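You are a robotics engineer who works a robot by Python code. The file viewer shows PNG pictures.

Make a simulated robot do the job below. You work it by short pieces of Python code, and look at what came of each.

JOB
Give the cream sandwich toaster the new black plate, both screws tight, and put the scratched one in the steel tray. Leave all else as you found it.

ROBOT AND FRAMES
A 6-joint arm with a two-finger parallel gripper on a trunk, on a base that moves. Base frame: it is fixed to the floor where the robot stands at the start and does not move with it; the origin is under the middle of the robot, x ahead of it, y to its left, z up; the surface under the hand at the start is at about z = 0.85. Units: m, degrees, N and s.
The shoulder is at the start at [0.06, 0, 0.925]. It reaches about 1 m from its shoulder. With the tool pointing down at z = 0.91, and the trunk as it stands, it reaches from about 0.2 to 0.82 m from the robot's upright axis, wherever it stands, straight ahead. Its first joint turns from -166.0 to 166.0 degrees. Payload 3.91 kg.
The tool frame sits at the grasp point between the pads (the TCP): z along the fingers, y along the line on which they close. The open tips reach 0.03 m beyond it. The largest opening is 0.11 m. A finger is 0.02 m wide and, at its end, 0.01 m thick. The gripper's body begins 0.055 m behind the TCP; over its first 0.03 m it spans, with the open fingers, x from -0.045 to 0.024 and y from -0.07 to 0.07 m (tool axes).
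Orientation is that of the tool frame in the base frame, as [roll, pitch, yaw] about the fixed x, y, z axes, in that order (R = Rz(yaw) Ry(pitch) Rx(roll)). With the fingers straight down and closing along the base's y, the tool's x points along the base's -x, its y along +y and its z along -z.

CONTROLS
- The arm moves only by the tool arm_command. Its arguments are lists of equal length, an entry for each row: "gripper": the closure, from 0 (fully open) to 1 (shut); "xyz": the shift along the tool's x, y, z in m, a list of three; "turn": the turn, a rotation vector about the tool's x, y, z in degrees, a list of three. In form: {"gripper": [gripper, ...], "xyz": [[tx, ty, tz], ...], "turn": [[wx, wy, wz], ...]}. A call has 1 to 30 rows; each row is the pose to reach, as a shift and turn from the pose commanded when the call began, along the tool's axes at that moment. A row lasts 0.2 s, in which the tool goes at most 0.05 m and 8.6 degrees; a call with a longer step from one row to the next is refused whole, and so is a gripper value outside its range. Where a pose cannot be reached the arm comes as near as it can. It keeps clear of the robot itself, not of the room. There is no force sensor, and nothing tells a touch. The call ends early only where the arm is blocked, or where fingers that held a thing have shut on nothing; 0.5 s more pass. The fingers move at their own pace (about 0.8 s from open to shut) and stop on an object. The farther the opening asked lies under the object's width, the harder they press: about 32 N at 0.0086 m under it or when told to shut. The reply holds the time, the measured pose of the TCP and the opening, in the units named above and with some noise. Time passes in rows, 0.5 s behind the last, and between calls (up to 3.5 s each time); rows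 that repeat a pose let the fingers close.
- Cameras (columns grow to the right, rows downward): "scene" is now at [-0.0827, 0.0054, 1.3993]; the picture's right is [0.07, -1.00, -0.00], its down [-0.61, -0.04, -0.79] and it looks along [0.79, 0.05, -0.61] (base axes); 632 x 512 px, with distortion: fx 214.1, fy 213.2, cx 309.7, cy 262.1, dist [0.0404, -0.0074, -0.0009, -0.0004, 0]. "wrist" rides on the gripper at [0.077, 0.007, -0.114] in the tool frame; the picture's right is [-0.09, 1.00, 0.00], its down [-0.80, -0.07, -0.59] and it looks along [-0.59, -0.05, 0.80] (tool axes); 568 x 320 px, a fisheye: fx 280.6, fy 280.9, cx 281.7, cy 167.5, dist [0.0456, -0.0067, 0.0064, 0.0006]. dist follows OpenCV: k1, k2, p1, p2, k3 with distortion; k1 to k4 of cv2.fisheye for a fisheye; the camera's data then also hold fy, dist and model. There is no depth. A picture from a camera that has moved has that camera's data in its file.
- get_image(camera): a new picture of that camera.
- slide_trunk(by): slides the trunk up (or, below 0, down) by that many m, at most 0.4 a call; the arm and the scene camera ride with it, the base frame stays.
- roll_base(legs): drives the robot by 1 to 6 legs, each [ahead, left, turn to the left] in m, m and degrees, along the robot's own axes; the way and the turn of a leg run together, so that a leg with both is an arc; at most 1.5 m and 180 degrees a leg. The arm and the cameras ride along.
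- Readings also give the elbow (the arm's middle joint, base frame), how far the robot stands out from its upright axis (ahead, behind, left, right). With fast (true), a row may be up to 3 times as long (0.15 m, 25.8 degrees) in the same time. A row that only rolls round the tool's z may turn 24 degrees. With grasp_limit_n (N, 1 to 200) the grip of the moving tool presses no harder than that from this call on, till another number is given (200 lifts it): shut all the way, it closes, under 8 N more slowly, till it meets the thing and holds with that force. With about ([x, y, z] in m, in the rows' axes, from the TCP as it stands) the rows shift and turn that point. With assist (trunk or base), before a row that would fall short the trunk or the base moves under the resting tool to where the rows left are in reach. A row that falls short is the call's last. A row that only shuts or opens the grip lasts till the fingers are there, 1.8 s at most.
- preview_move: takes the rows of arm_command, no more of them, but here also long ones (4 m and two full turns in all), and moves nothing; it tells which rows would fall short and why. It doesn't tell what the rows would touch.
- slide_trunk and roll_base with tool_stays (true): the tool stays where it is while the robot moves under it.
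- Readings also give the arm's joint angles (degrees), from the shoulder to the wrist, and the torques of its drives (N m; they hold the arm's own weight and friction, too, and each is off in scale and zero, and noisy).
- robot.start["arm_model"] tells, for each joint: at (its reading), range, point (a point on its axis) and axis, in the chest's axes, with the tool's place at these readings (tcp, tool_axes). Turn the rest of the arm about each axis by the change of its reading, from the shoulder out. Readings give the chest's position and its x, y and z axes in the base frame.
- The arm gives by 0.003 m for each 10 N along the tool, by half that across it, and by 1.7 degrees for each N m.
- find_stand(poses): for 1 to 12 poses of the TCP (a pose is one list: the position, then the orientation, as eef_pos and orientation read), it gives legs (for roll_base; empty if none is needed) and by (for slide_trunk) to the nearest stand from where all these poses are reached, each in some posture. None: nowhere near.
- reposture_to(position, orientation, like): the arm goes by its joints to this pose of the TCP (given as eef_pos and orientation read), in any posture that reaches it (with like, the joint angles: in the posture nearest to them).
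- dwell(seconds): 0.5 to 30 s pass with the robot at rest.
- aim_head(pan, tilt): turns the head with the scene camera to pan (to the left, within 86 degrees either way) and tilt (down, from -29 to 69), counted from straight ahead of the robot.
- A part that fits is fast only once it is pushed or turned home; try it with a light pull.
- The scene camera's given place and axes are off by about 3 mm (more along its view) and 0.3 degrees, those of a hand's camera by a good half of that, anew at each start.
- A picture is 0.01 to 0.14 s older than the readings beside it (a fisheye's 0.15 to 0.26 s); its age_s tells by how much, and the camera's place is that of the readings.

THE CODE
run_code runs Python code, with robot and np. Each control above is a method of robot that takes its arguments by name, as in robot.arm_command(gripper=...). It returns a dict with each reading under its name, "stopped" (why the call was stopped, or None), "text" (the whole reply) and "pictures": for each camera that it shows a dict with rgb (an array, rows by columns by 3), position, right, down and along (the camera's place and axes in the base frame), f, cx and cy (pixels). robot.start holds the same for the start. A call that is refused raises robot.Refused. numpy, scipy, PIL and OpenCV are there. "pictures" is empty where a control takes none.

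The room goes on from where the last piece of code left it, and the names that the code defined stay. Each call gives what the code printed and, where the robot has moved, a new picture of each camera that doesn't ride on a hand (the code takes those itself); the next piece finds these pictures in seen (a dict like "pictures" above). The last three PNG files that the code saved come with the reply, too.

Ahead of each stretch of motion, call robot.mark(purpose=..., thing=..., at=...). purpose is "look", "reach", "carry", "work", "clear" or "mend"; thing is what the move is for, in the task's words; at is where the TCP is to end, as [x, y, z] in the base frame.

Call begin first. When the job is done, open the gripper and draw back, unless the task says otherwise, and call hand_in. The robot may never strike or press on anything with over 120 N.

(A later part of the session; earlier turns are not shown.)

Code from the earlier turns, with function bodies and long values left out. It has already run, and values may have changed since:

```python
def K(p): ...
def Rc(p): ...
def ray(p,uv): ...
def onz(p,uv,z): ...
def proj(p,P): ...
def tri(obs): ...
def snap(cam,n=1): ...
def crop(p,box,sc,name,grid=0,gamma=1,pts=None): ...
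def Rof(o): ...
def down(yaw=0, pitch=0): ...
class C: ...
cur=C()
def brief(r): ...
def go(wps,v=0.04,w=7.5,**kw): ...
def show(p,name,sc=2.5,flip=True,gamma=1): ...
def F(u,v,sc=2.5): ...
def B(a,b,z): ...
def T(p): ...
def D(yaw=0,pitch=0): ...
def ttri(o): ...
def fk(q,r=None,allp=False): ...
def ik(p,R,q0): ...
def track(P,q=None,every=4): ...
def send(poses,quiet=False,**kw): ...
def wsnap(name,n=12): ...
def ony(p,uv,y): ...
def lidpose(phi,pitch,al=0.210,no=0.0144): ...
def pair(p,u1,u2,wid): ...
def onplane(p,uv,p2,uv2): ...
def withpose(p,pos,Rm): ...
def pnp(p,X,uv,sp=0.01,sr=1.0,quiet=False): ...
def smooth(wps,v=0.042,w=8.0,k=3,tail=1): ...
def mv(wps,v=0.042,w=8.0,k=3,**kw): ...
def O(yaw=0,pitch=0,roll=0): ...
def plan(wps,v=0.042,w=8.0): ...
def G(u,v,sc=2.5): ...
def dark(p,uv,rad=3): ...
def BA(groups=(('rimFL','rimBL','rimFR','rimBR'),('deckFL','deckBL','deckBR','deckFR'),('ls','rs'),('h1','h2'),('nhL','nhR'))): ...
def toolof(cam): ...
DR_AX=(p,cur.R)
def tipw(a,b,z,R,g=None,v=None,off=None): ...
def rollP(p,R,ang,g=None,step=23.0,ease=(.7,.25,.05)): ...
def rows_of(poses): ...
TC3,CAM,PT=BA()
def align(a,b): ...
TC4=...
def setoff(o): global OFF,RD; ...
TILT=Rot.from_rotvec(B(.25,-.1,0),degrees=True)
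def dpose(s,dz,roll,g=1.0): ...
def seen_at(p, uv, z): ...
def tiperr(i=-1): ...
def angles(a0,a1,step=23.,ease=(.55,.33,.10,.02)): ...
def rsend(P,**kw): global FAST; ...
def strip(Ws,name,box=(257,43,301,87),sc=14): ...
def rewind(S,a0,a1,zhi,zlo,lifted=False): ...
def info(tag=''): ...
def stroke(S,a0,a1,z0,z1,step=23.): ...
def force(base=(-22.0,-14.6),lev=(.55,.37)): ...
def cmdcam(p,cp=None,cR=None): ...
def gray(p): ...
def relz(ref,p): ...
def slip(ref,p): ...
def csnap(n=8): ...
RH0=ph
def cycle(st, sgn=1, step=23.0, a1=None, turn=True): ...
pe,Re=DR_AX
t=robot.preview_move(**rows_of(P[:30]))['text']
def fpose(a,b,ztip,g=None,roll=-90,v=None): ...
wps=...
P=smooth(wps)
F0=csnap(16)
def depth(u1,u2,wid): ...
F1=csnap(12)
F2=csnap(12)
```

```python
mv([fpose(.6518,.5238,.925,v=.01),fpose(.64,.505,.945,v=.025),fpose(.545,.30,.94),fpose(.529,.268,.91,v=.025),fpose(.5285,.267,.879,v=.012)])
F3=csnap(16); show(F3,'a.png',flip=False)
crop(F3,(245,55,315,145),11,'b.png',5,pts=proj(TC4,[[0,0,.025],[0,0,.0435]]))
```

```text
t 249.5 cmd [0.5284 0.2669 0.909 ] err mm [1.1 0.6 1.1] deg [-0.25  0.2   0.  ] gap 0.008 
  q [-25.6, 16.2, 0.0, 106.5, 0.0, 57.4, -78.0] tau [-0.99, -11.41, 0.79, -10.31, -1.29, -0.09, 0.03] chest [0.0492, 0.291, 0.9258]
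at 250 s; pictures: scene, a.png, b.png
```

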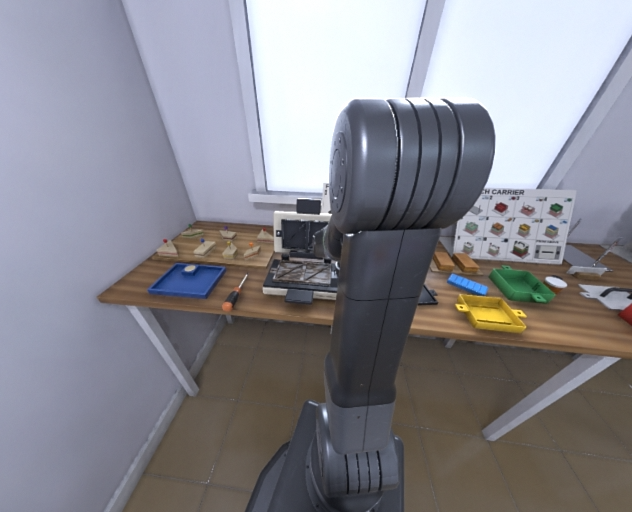

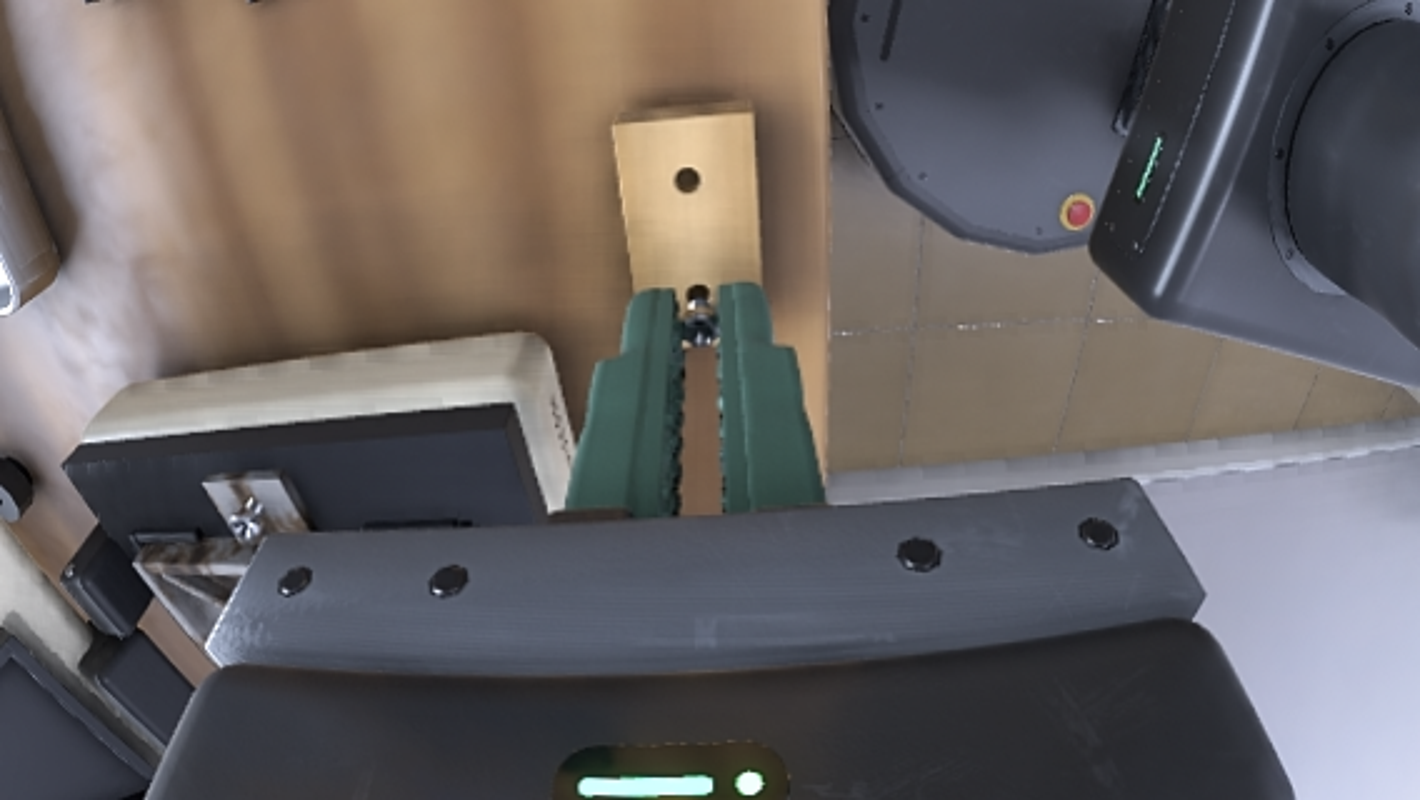

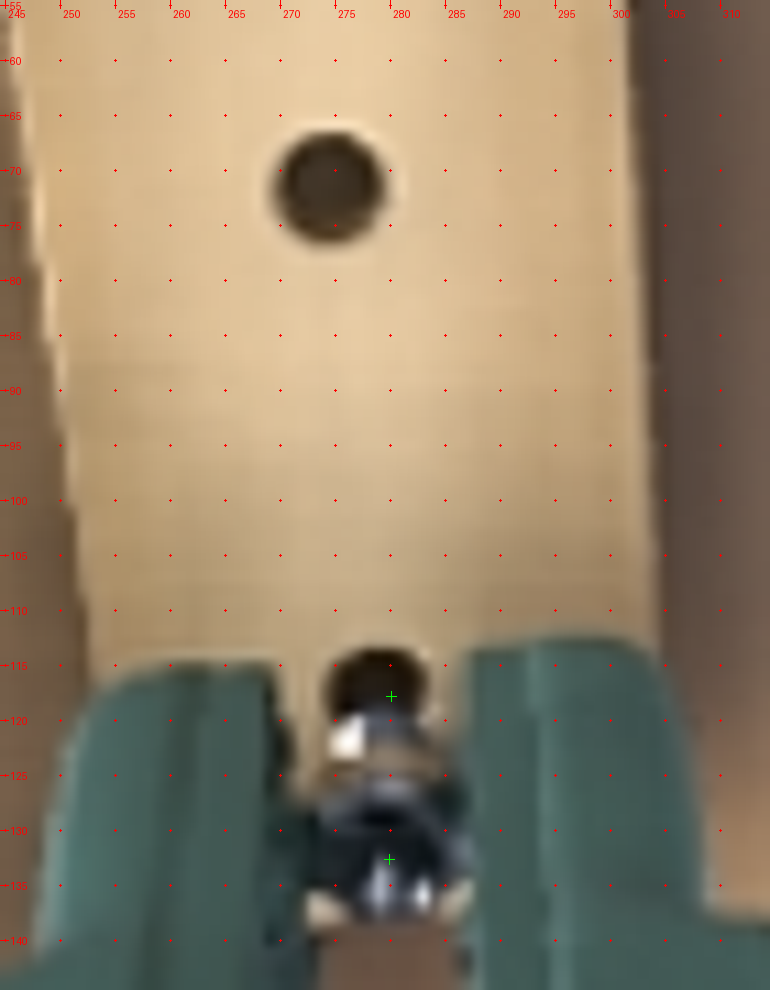

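```python
m,_=depth((274.5,71.4),(278.7,117.5),.030); print(m,onz(TC4,[(278.7,117.5),(274.5,71.4)],m[2]),onz(TC4,[(279.4,132.2)],.025),onz(TC4,[(278.7,122.5)],.0362))
zb=.879-(m[2]-.03); print('block top (cmd)',zb)
zb=float(np.clip(zb,.8635,.8665))
send([fpose(.5287,.2672,z) for z in (.875,.871,zb+.003,zb+.0014,zb+.0012)])
F4=csnap(8)
robot.mark(purpose='clear',thing='left screw',at=fpose(.5287,.2672,.9)[0].tolist())
send([(cur.p,cur.R,.84)]); F5=csnap(8)
robot.mark(purpose='reach',thing='right screw',at=fpose(.652,.2965,.9075)[0].tolist())
mv([fpose(.5287,.2672,.885,.82,v=.015),fpose(.54,.27,.93,.8,v=.03),fpose(.63,.292,.945,.8),fpose(.6515,.2963,.935,.8,v=.02),fpose(.6515,.2963,.921,.8,v=.01)])
F6=csnap(16); strip([F4,F5],'a.png',(245,90,315,160),9); show(F6,'c.png',flip=False)
crop(F6,(240,85,320,155),14,'b.png',5,pts=proj(TC4,[[0,0,.025],[0,0,.038]]))
```

```text
[ 0.0147 -0.0007  0.0448] [[-0.0003 -0.0009  0.0448]
 [ 0.0297 -0.0005  0.0448]] [[ 0.0003 -0.0003  0.025 ]] [[ 0.0006 -0.0007  0.0362]]
block top (cmd) 0.8641568221148574
t 250.8 cmd [0.5286 0.2671 0.8954] err mm [0.1 1.6 2.6] deg [-0.25  0.2   0.  ] gap 0.008 
  q [-25.7, 17.4, 0.0, 107.5, -0.1, 55.2, -77.8] tau [-1.78, -10.55, 0.14, -7.4, -0.95, 0.22, -0.02] chest [0.0491, 0.291, 0.9258]
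t 251.6 cmd [0.5286 0.2671 0.8954] err mm [-1.7  1.8  1.1] deg [-0.25  0.2   0.  ] gap 0.0181 
  q [-25.8, 17.4, 0.0, 107.7, -0.1, 54.9, -77.7] tau [-0.95, -11.71, 0.58, -10.64, -1.14, 0.06, -0.11] chest [0.0493, 0.2911, 0.9257]
t 253.9 cmd [0.6514 0.2962 0.951 ] err mm [0.5 1.7 1.1] deg [-0.25  0.2   0.  ] gap 0.0221 
  q [-26.2, 27.4, 0.0, 82.8, -0.1, 69.8, -77.3] tau [-1.19, -17.98, 0.85, -12.31, -1.44, -0.11, 0.0] chest [0.0496, 0.2913, 0.9258]
at 254 s; pictures: scene, a.png, c.png, b.png
```

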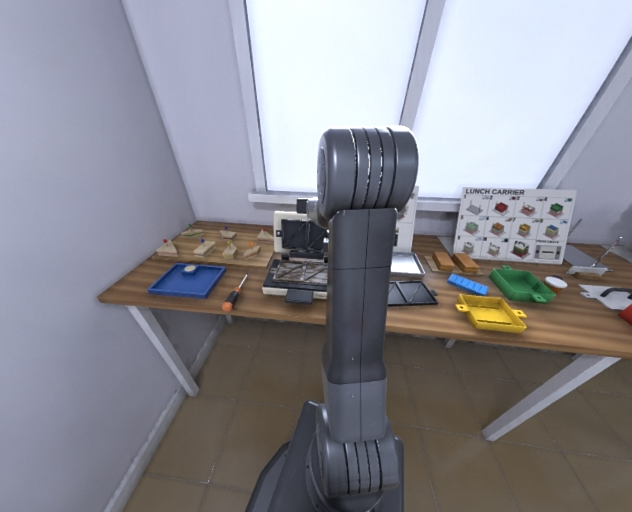

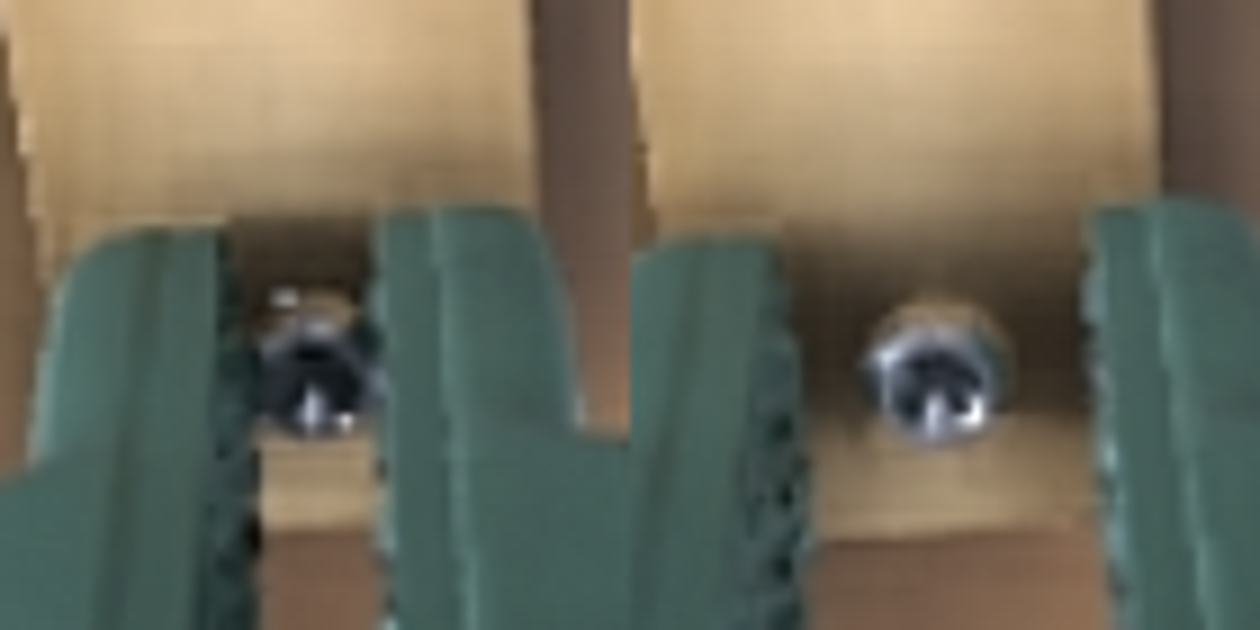

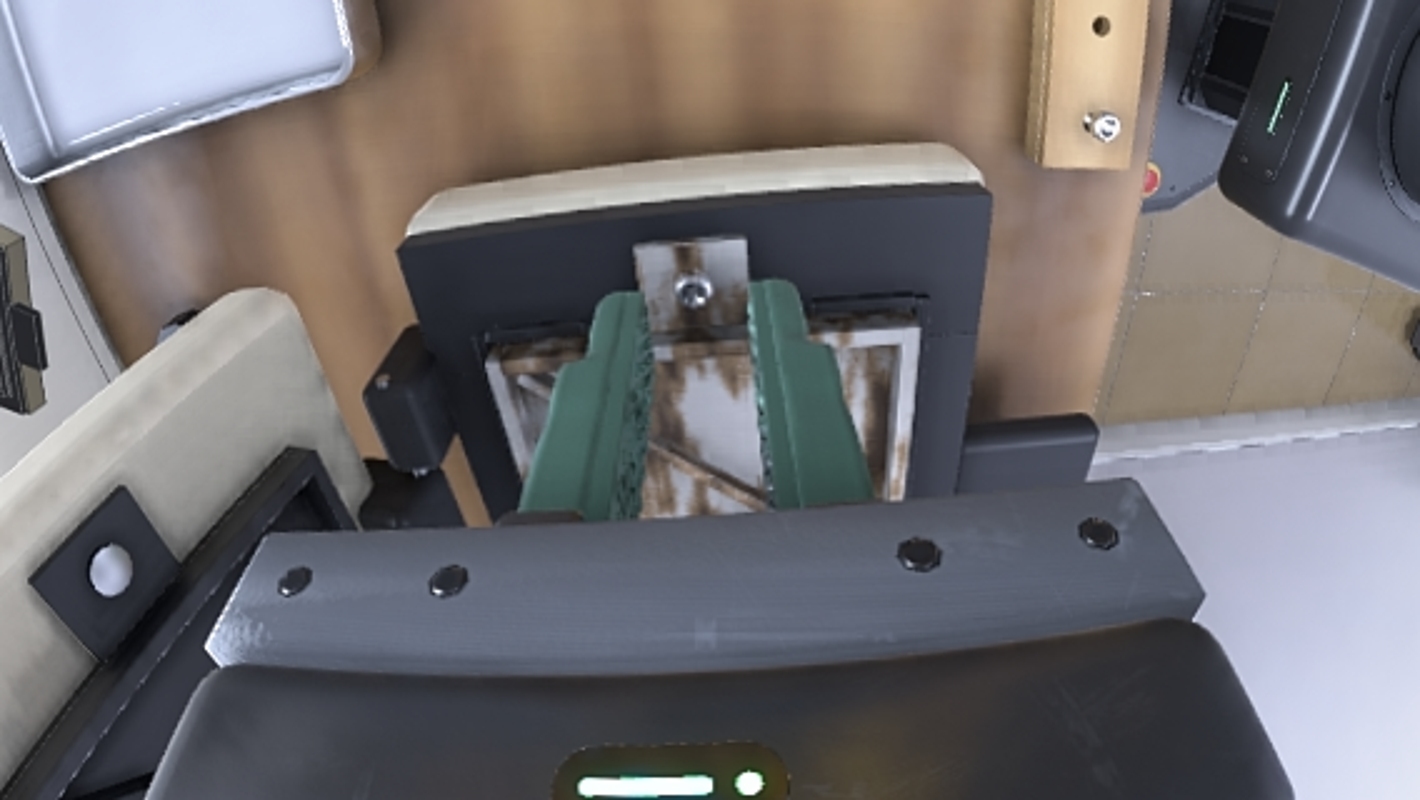

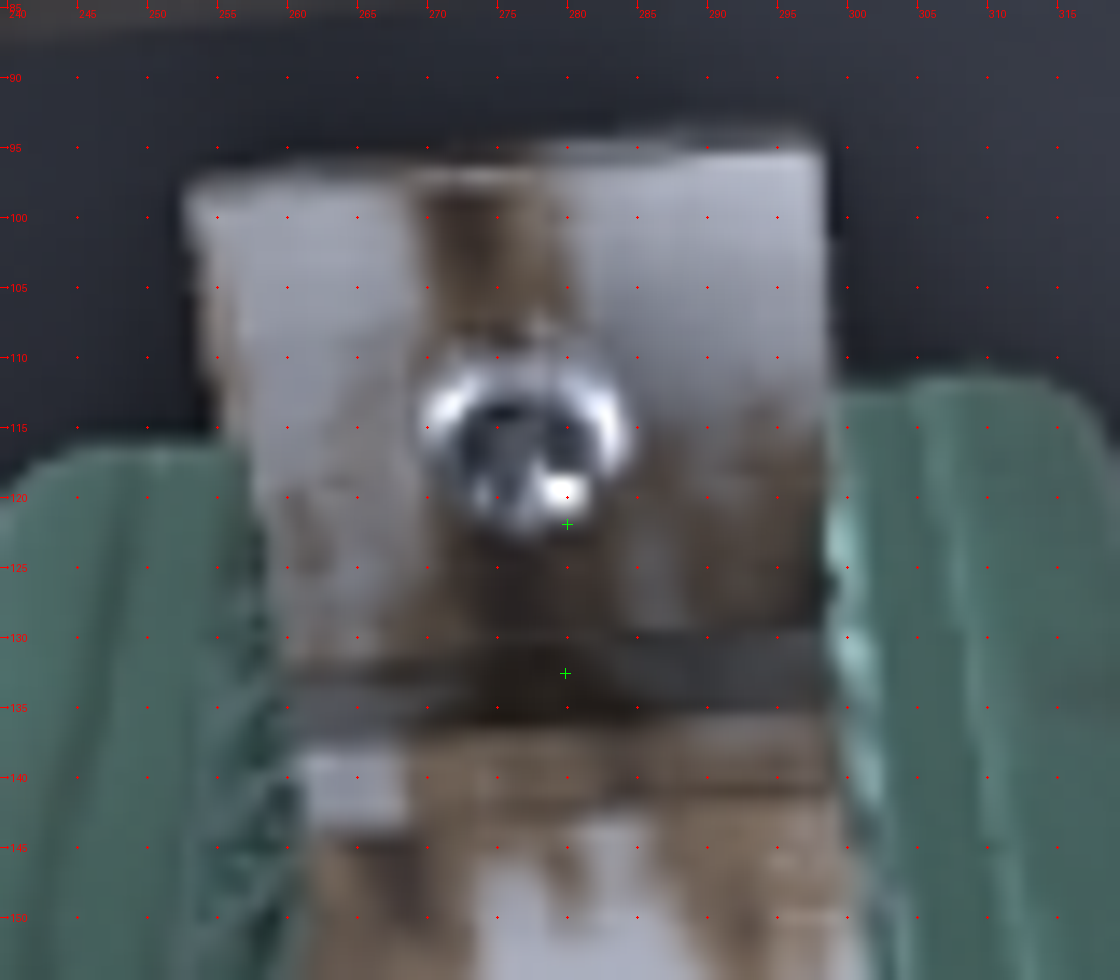

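```python
d1=depth(G(485,363),G(921,328),.1143); d2=depth(G(397,251),G(992,193),.1555); print(d1,d2)
zt=.038+(d2[0][2]-.0495); s=onz(TC4,[(276.8,116.6)],zt)[0]; print(s)
RG=np.array([.6515-s[1]-.0003,.2963-s[0],.9075-(zt-.038)]); print(RG)
send([fpose(RG[0],RG[1],RG[2]+z,g) for z,g in ((.010,.82),(.004,.84),(.0005,.86),(0,.86),(0,1.0))],grasp_limit_n=10)
F7=csnap(12)
robot.mark(purpose='carry',thing='right screw',at=fpose(.5285,.237,.867)[0].tolist())
send([fpose(RG[0],RG[1],RG[2]+z) for z in (.001,.0022,.0029,.003)])
F8=csnap(12); strip([F7,F8],'a.png',(245,90,315,160),9)
```

```text
(array([-0.0122, -0.0015,  0.0407]), np.float64(0.21)) (array([ 0.0189, -0.0019,  0.0526]), np.float64(0.67))
[ 0.0023 -0.0018  0.0411]
[0.653  0.294  0.9044]
t 255.6 cmd [0.6529 0.2939 0.9344] err mm [0.1 1.5 1.1] deg [-0.15 -0.    0.1 ] gap 0.0084 
  q [-25.7, 28.5, 0.0, 84.3, 0.1, 66.9, -78.0] tau [-2.01, -17.2, 1.03, -10.43, -1.09, 0.2, -0.01] chest [0.0497, 0.2912, 0.9258]
t 256.7 cmd [0.6529 0.2939 0.9374] err mm [-0.8  1.5  1. ] deg [-0.15 -0.    0.1 ] gap 0.008 
  q [-25.8, 28.2, 0.0, 84.1, 0.1, 67.5, -78.0] tau [-0.96, -17.88, 0.75, -12.12, -1.32, 0.0, -0.1] chest [0.0497, 0.2913, 0.9258]
at 257 s; pictures: scene, a.png
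```

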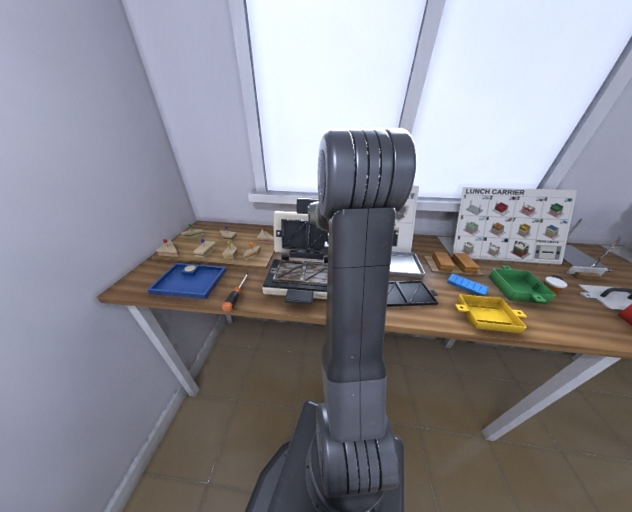

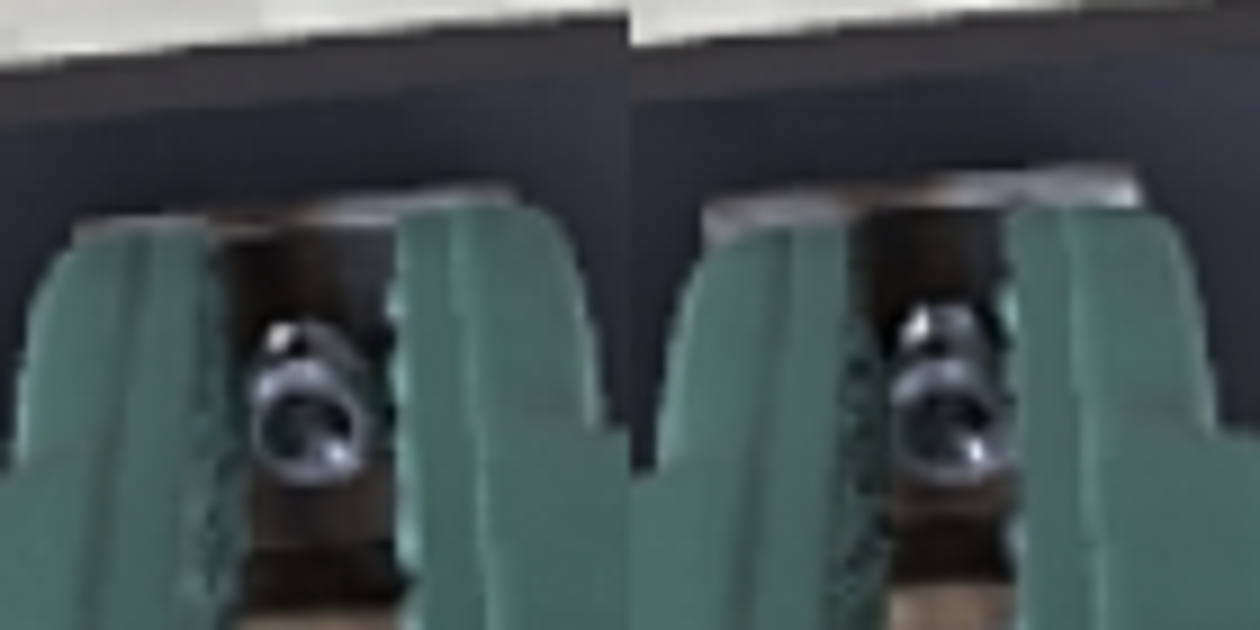

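```python
mv([fpose(RG[0],RG[1],.92,v=.008),fpose(.64,.288,.935,v=.02),fpose(.55,.245,.93),fpose(.5288,.2373,.905,v=.025),fpose(.5287,.2372,.876,v=.012)])
F9=csnap(16); show(F9,'a.png',flip=False)
crop(F9,(245,85,315,185),10,'b.png',5,pts=proj(TC4,[[0,0,.025],[0,0,.0415]]))
```

```text
t 259.9 cmd [0.5286 0.2371 0.906 ] err mm [-0.8 -0.   0.3] deg [-0.05 -0.    0.1 ] gap 0.008 
  q [-20.7, 16.5, 0.0, 106.8, 0.2, 56.6, -83.0] tau [-1.73, -11.47, 0.65, -11.07, -1.26, -0.21, -0.06] chest [0.0492, 0.291, 0.9258]
at 260 s; pictures: scene, a.png, b.png
```

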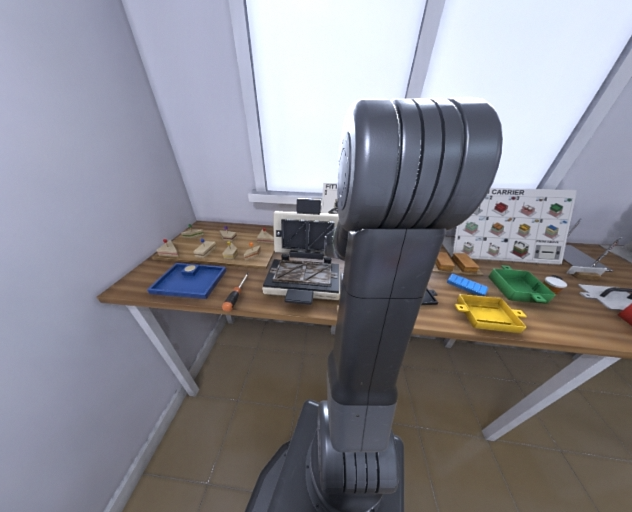

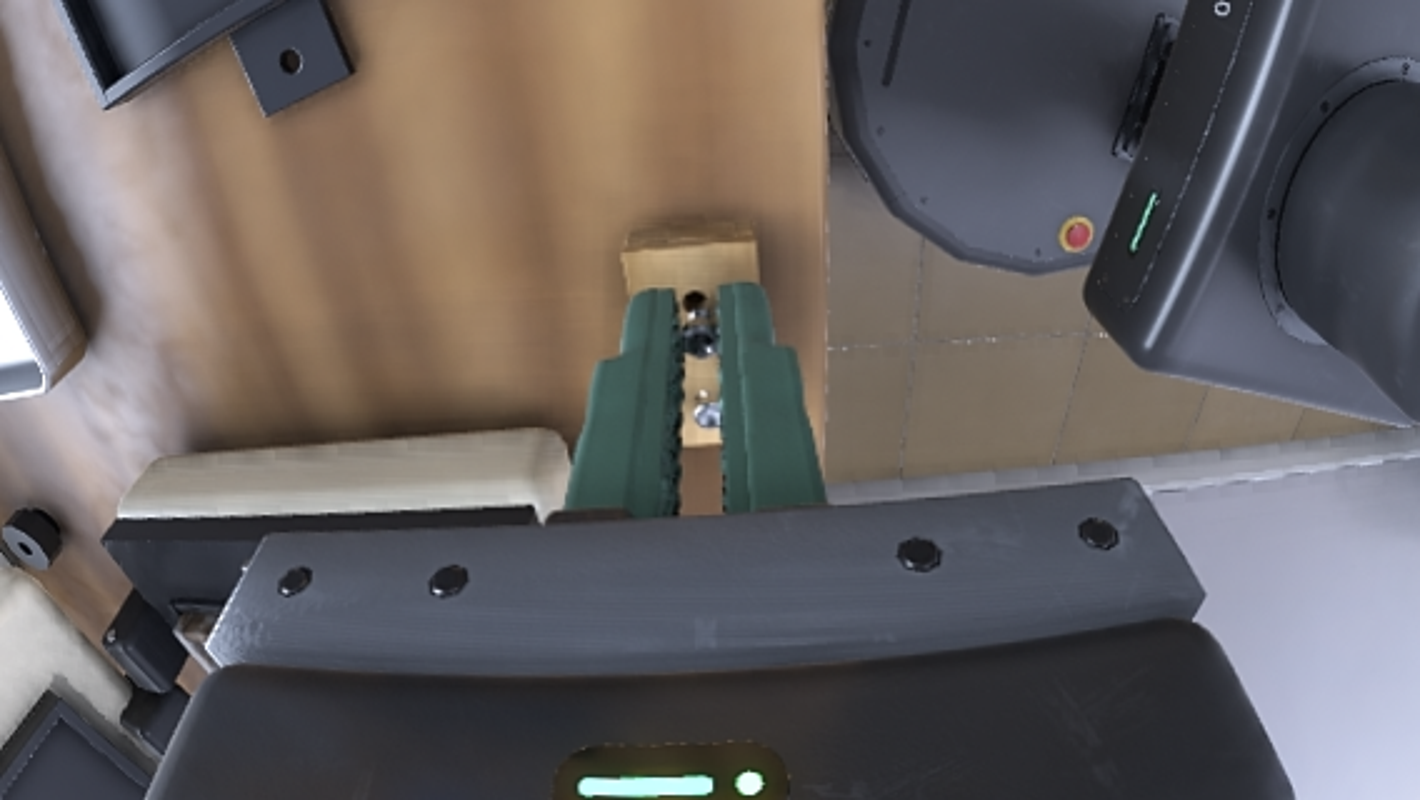

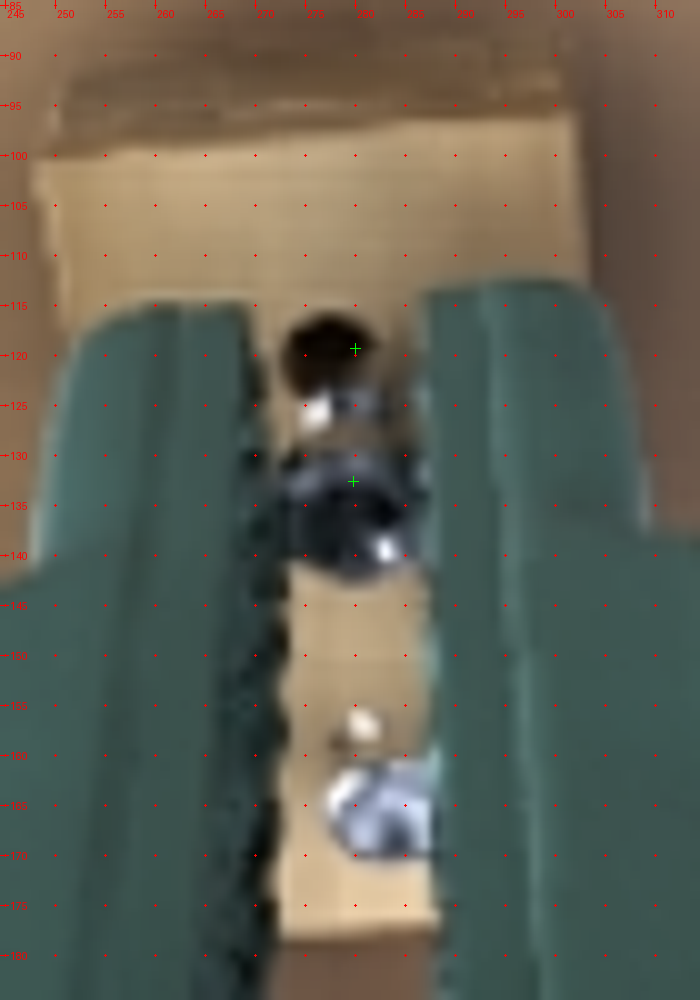

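```python
send([fpose(.5296,.2371,z) for z in (.873,.870,.867,.8656,.8654)])
robot.mark(purpose='clear',thing='right screw',at=fpose(.5296,.2371,.9)[0].tolist())
send([(cur.p,cur.R,.84)],quiet=True); F10=csnap(8)
robot.mark(purpose='reach',thing='scratched plate',at=fpose(.652,.409,.906)[0].tolist())
mv([fpose(.5296,.2371,.885,.82,v=.015),fpose(.535,.245,.93,.8,-80,v=.03),fpose(.60,.34,.965,.76,-40),fpose(.648,.404,.95,.72,-6),fpose(.6523,.409,.924,.72,0,v=.012)])
F11=csnap(16); strip([F10],'a.png',(245,90,315,180),8); show(F11,'c.png',flip=False)
crop(F11,(230,0,330,210),5,'b.png',10,pts=proj(TC4,[[0,0,.042]]))
```

```text
t 260.9 cmd [0.5295 0.237  0.8954] err mm [-0.6  0.8  2. ] deg [-0.15 -0.    0.1 ] gap 0.0084 
  q [-20.8, 17.5, 0.0, 107.3, 0.1, 55.0, -82.9] tau [-0.84, -8.99, 0.68, -8.23, -0.72, -0.34, -0.07] chest [0.049, 0.2909, 0.9259]
t 266.2 cmd [0.6522 0.4089 0.954 ] err mm [ 1.   2.7 -0.6] deg [-0.45  0.2  -0.2 ] gap 0.0302 
  q [-38.7, 30.1, 0.0, 78.6, 0.0, 71.3, 25.3] tau [-1.08, -19.8, 1.01, -12.71, -1.44, 0.06, -0.04] chest [0.0488, 0.2927, 0.9248]
at 266 s; pictures: scene, a.png, c.png, b.png
```

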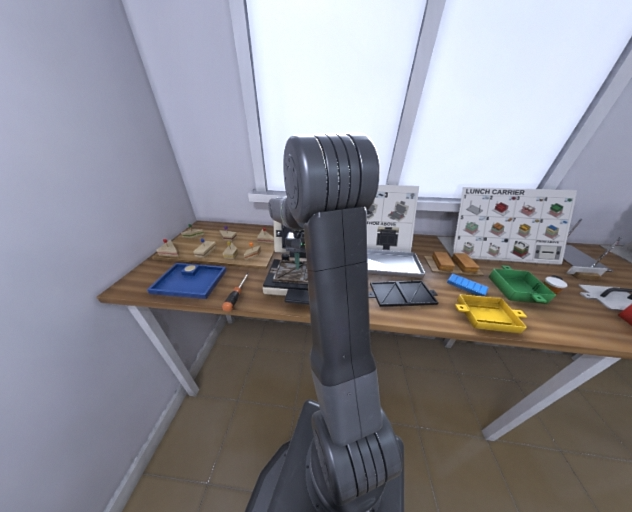

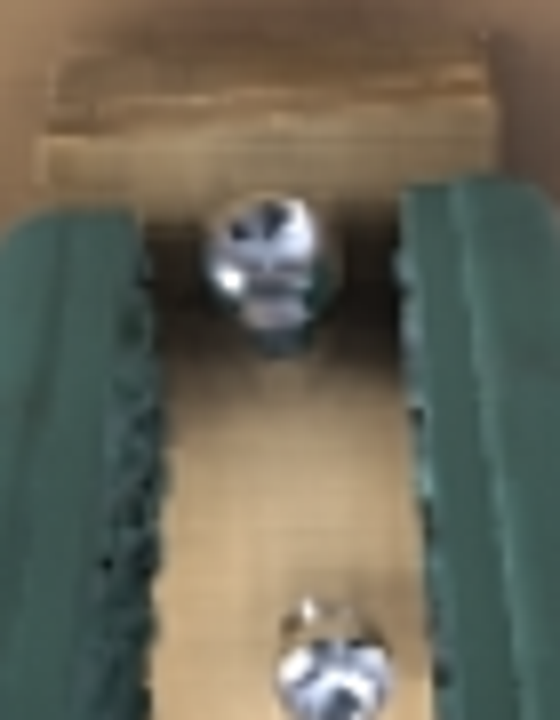

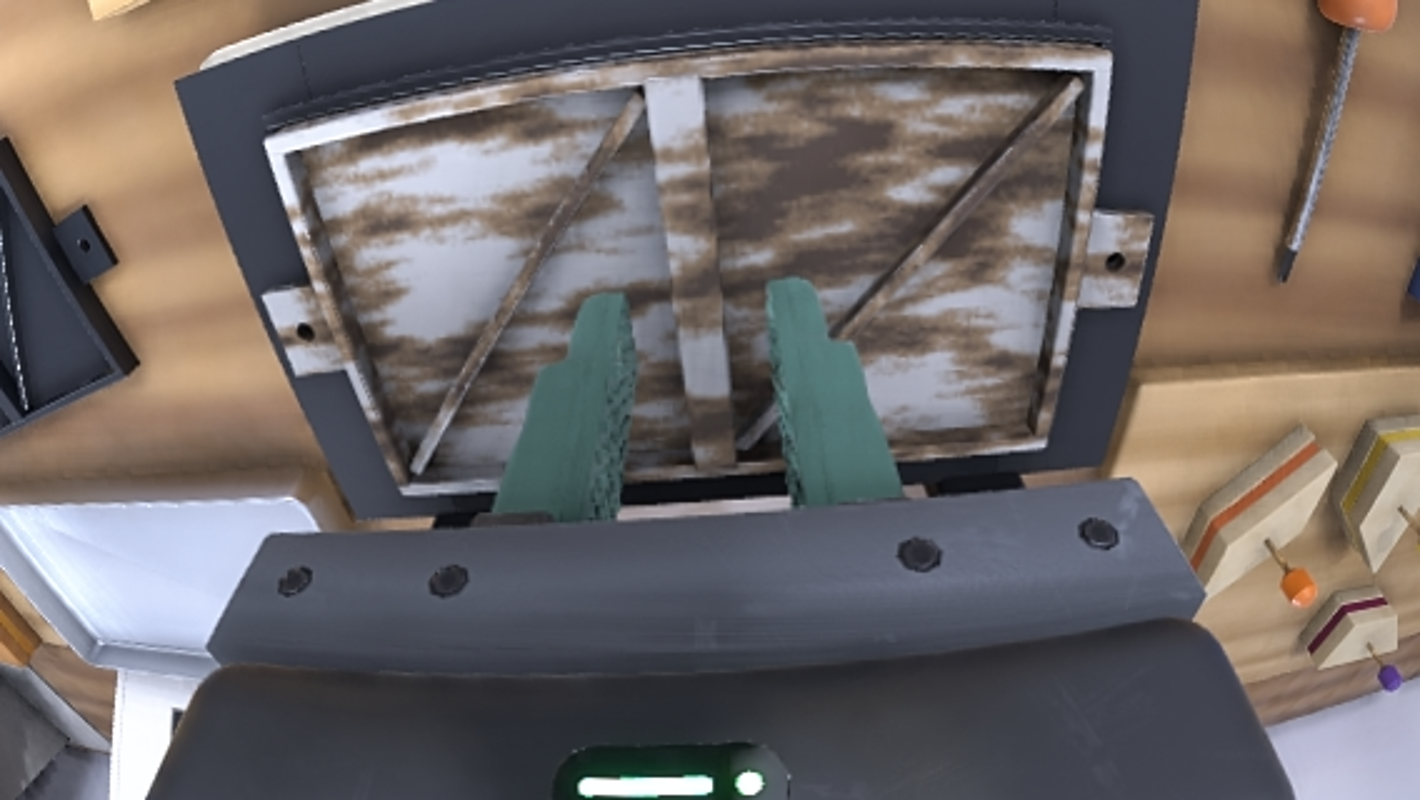

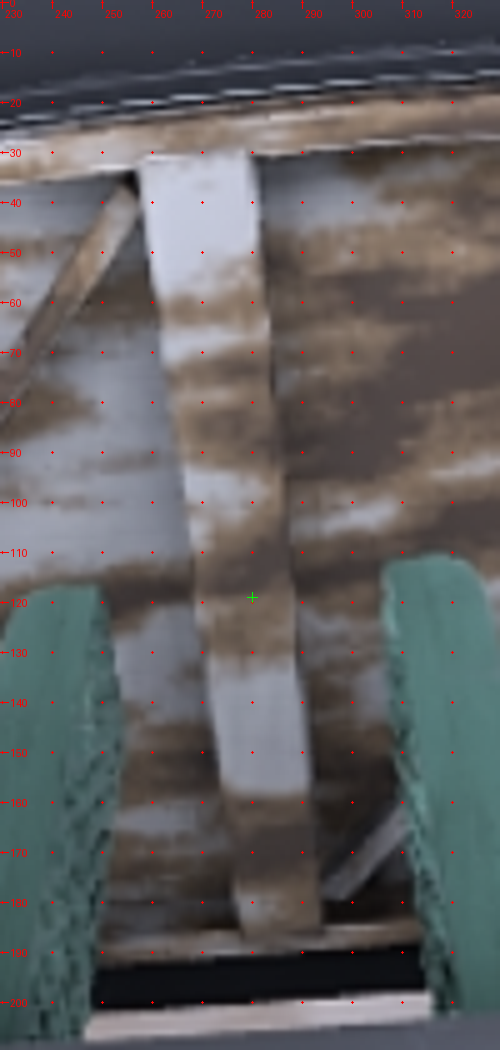

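```python
hR=dark(F11,G(304,331),5); hL=dark(F11,G(1115,262),5); print(hR,hL,depth(hR,hL,.2275))
print('rim',depth(G(264,141),G(1112,51),.1995),depth(G(403,497),G(1046,446),.1995))
print('deck',depth(G(174,82),G(354,519),.1555))
print('tray FL',ttri([(CAM['8'],F(1256,697)),(CAM['6'],F(1072,780)),(cmdcam(F6),G(350,75)),(CAM['1'],F(277,438))]))
print('tray FR',ttri([(cmdcam(RH0),G(1297,255)),(CAM['6'],F(1401,658)),(CAM['1'],F(757,316))]))
print('tray BL',ttri([(CAM['8'],F(1125,363)),(cmdcam(F6),G(25,182)),(CAM['4'],(263,35))]))
print('tray BR',T(onz(CAM['6'],[F(1305,486)],.872)),T(onz(CAM['11'],[F(1321,496)],.872)))
```

```text
(np.float64(121.76862928864628), np.float64(132.36093623642645)) (np.float64(445.656351741672), np.float64(104.00124060743079)) (array([ 0.0011, -0.0008,  0.0479]), np.float64(0.5))
rim (array([ 0.0578, -0.0011,  0.0409]), np.float64(0.64)) (array([-0.0563, -0.0004,  0.04  ]), np.float64(0.83))
deck (array([-0.0001, -0.1322,  0.0519]), np.float64(-90.38))
tray FL (array([0.7416, 0.2325, 0.8755]), [array([-1.4,  1. ]), array([0.8, 0.4]), array([ 1.5, -0.1]), array([-0. , -0.3])])
tray FR (array([ 0.7406, -0.0511,  0.8707]), [array([0.6, 1.8]), array([1.3, 0.6]), array([ 0.2, -0.5])])
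tray BL (array([0.8885, 0.2324, 0.876 ]), [array([-0.8, -1. ]), array([0.6, 1. ]), array([-1.1,  0.4])])
tray BR [[ 0.8903 -0.0557  0.872 ]] [[ 0.8919 -0.0566  0.872 ]]
at 266 s; pictures: none, as the robot has not moved
```

```python
SEAT=(.6513,.4084,.9073,-.6)
r=send([fpose(SEAT[0],SEAT[1],SEAT[2]+z,g,SEAT[3]) for z,g in ((.011,.74),(.004,.77),(.0005,.79),(0,.8),(0,1.0))],grasp_limit_n=200)
F12=csnap(8)
robot.mark(purpose='carry',thing='scratched plate to the steel tray',at=fpose(.815,.09,.858)[0].tolist())
r=send([fpose(SEAT[0],SEAT[1],SEAT[2]+z,1.0,SEAT[3]) for z in (.002,.006,.013,.021,.027,.0295,.03)])
F13=csnap(8); show(F12,'a.png',2,False); show(F13,'b.png',2,False)
```

```text
t 267.9 cmd [0.6512 0.4083 0.9373] err mm [0.3 0.9 0.2] deg [-0.15  0.1  -0.2 ] gap 0.0119 
  q [-38.5, 30.8, 0.0, 80.4, 0.1, 68.7, 24.6] tau [-0.44, -19.75, 1.12, -11.97, -1.69, 0.24, -0.07] chest [0.0488, 0.2929, 0.9248]
t 269.6 cmd [0.6512 0.4083 0.9673] err mm [-0.2  0.7 -0.6] deg [-0.15  0.1  -0.2 ] gap 0.0119 
  q [-38.6, 28.9, 0.0, 77.9, 0.1, 73.1, 24.6] tau [-1.06, -20.67, 0.94, -14.92, -1.71, 0.03, 0.0] chest [0.0489, 0.2927, 0.9248]
at 270 s; pictures: scene, a.png, b.png
```

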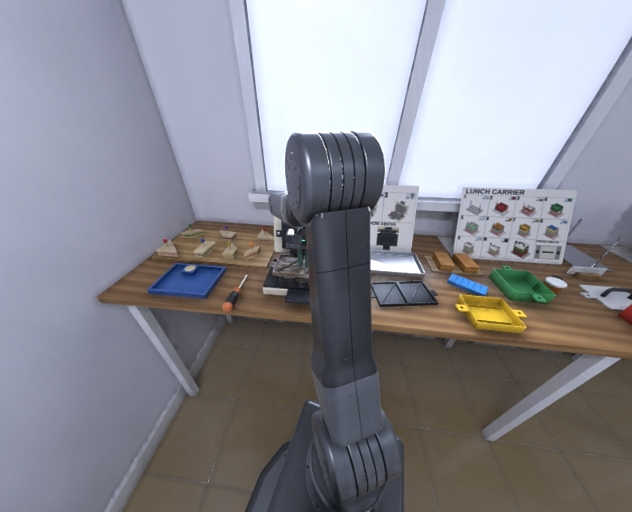

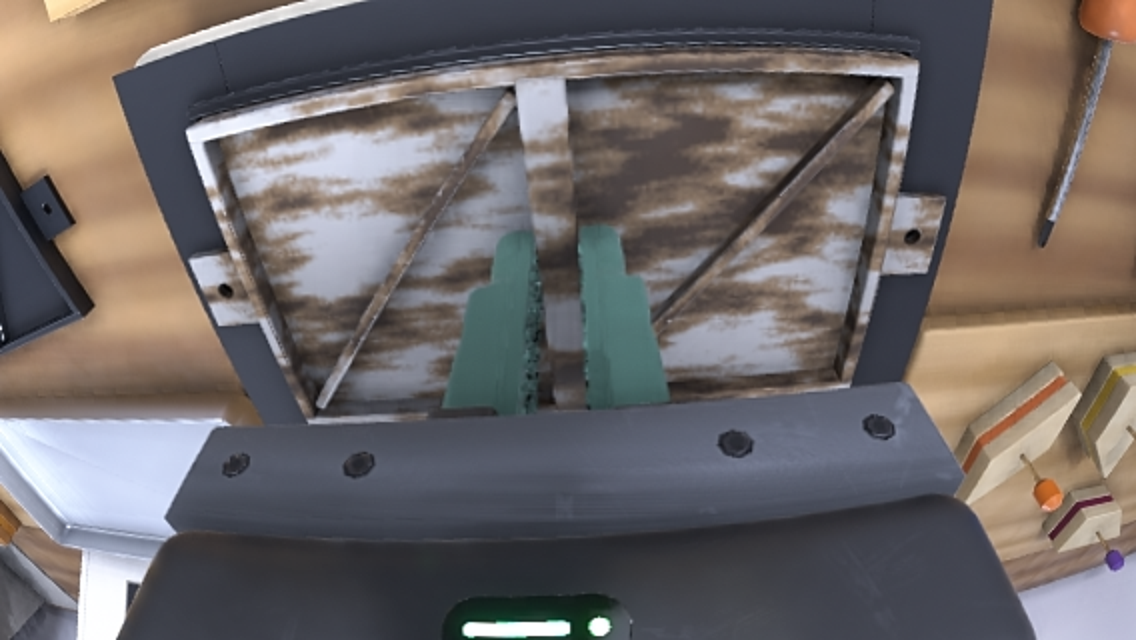

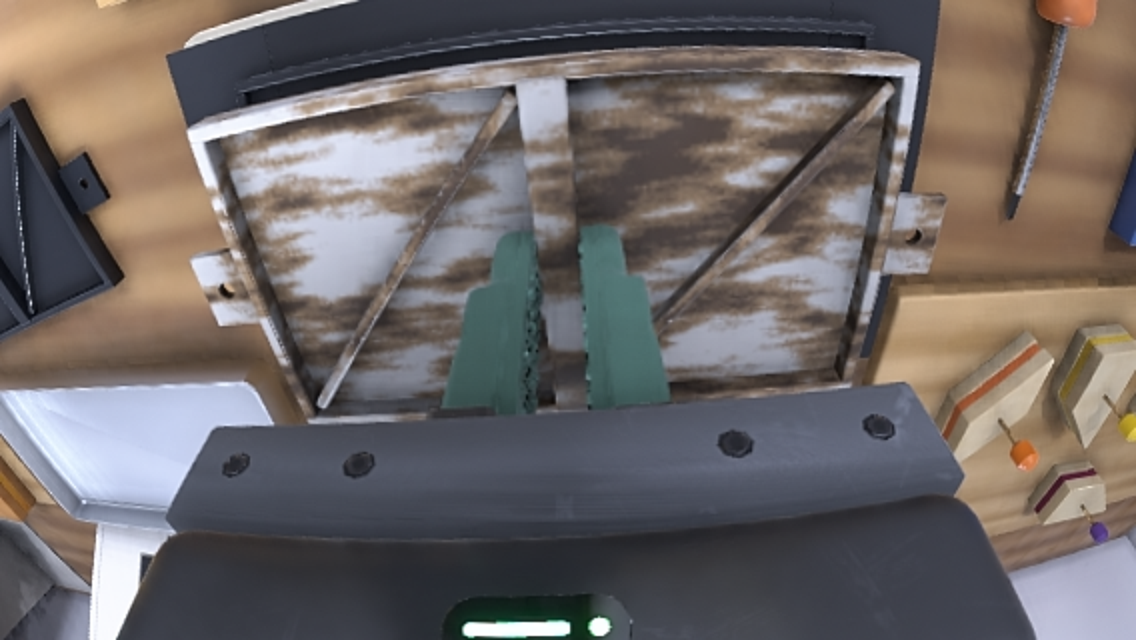

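```python
mv([fpose(.648,.39,.955,v=.025,roll=0),fpose(.648,.17,.955,roll=0),fpose(.68,.11,.95,roll=0),fpose(.795,.09,.935,roll=0),fpose(.814,.089,.915,roll=0,v=.025),fpose(.814,.089,.888,roll=0,v=.015)])
F14=csnap(8); show(F14,'a.png',2.5,False); SB=snap('scene',8); crop(SB,(250,220,450,330),6,'c.png',10)
```

```text
t 274.0 cmd [0.8139 0.0889 0.918 ] err mm [-0.4  0.9  0.9] deg [-0.05  0.1  -0.1 ] gap 0.0119 
  q [-4.4, 51.8, 0.0, 46.9, 0.1, 81.2, -9.1] tau [-1.23, -31.92, 0.63, -14.27, -1.88, -0.03, -0.03] chest [0.0496, 0.2919, 0.9237]
at 274 s; pictures: scene, a.png, c.png
```

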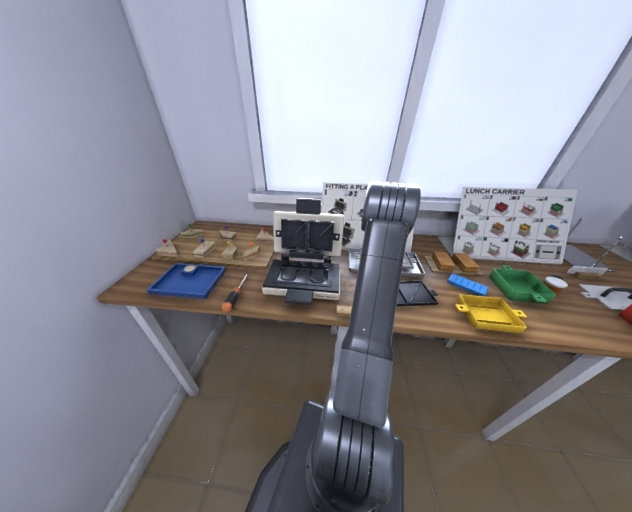

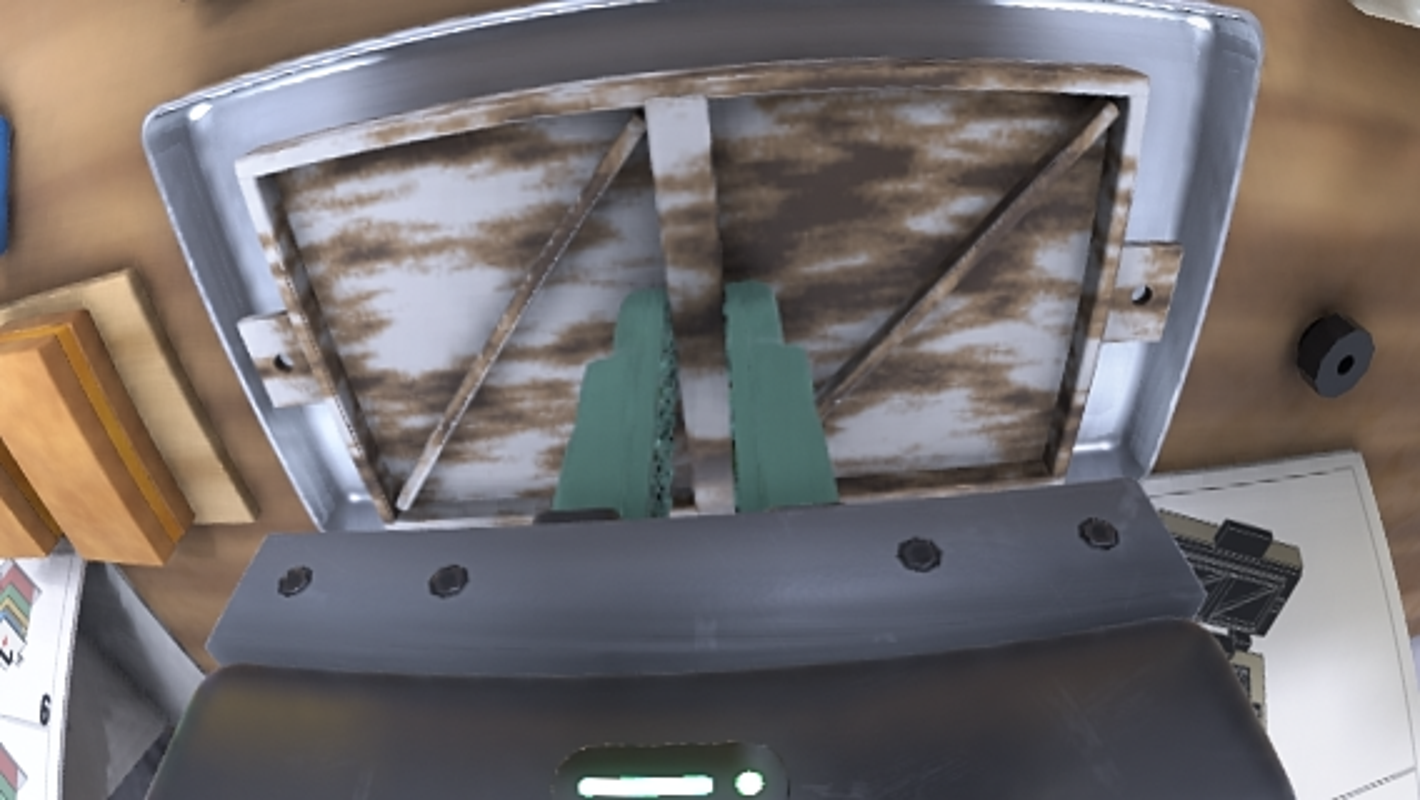

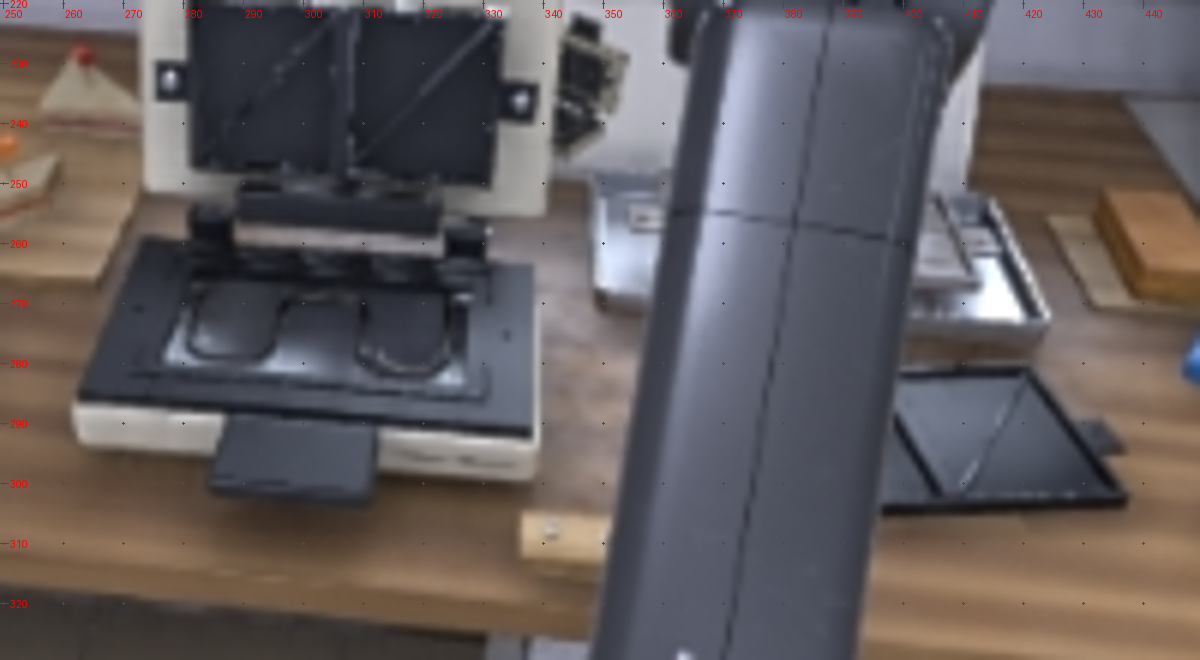

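```python
print(seen_at(F14,[G(143,120),G(1262,20),G(1150,475),G(320,527)],.874))
r=mv([fpose(.813,.089,.862,roll=0,v=.009),fpose(.813,.089,.857,roll=0,v=.003)])
robot.mark(purpose='clear',thing='scratched plate',at=fpose(.813,.089,.9)[0].tolist())
send([(cur.p,cur.R,.76)]); F15=csnap(6)
robot.mark(purpose='reach',thing='new black plate',at=fpose(.64,.052,.856)[0].tolist())
mv([fpose(.81,.089,.895,.74,0,v=.02),fpose(.78,.083,.915,.72,-2),fpose(.66,.055,.91,.72,-9),fpose(.6405,.051,.893,.72,-10.1,v=.02),fpose(.6405,.051,.874,.72,-10.1,v=.012)])
F16=csnap(16); show(F15,'a.png',2,False); show(F16,'b.png',2.5,False,gamma=.6); SB=snap('scene',8); crop(SB,(250,220,450,330),6,'c.png',10)
```

```text
[[ 0.7428 -0.0497  0.874 ]
 [ 0.7433  0.2339  0.874 ]
 [ 0.8904  0.236   0.874 ]
 [ 0.8873 -0.0526  0.874 ]]
t 275.8 cmd [0.8129 0.0889 0.887 ] err mm [-1.7  2.3  4.2] deg [-0.15  0.1  -0.1 ] gap 0.0119 
  q [-4.5, 53.1, 0.0, 49.2, 0.1, 77.7, -9.0] tau [-0.23, -25.98, 0.51, -10.46, -1.26, -0.37, -0.18] chest [0.0479, 0.2924, 0.9245]
t 276.6 cmd [0.8129 0.0889 0.887 ] err mm [-0.3  1.3  0.8] deg [-0.15  0.1  -0.1 ] gap 0.0267 
  q [-4.4, 53.2, 0.0, 49.4, 0.1, 77.3, -9.0] tau [-1.17, -28.54, 0.96, -12.03, -1.45, 0.01, -0.05] chest [0.0484, 0.2925, 0.9243]
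t 279.2 cmd [0.6404 0.0509 0.904 ] err mm [-1.6  3.1 -0.1] deg [ 0.18 -0.03 -0.1 ] gap 0.0305 
  q [3.0, 33.9, 0.0, 81.4, 0.4, 64.6, -26.7] tau [-1.61, -21.12, 0.84, -11.92, -1.43, -0.08, 0.01] chest [0.0479, 0.2922, 0.9244]
at 279 s; pictures: scene, a.png, b.png, c.png
```

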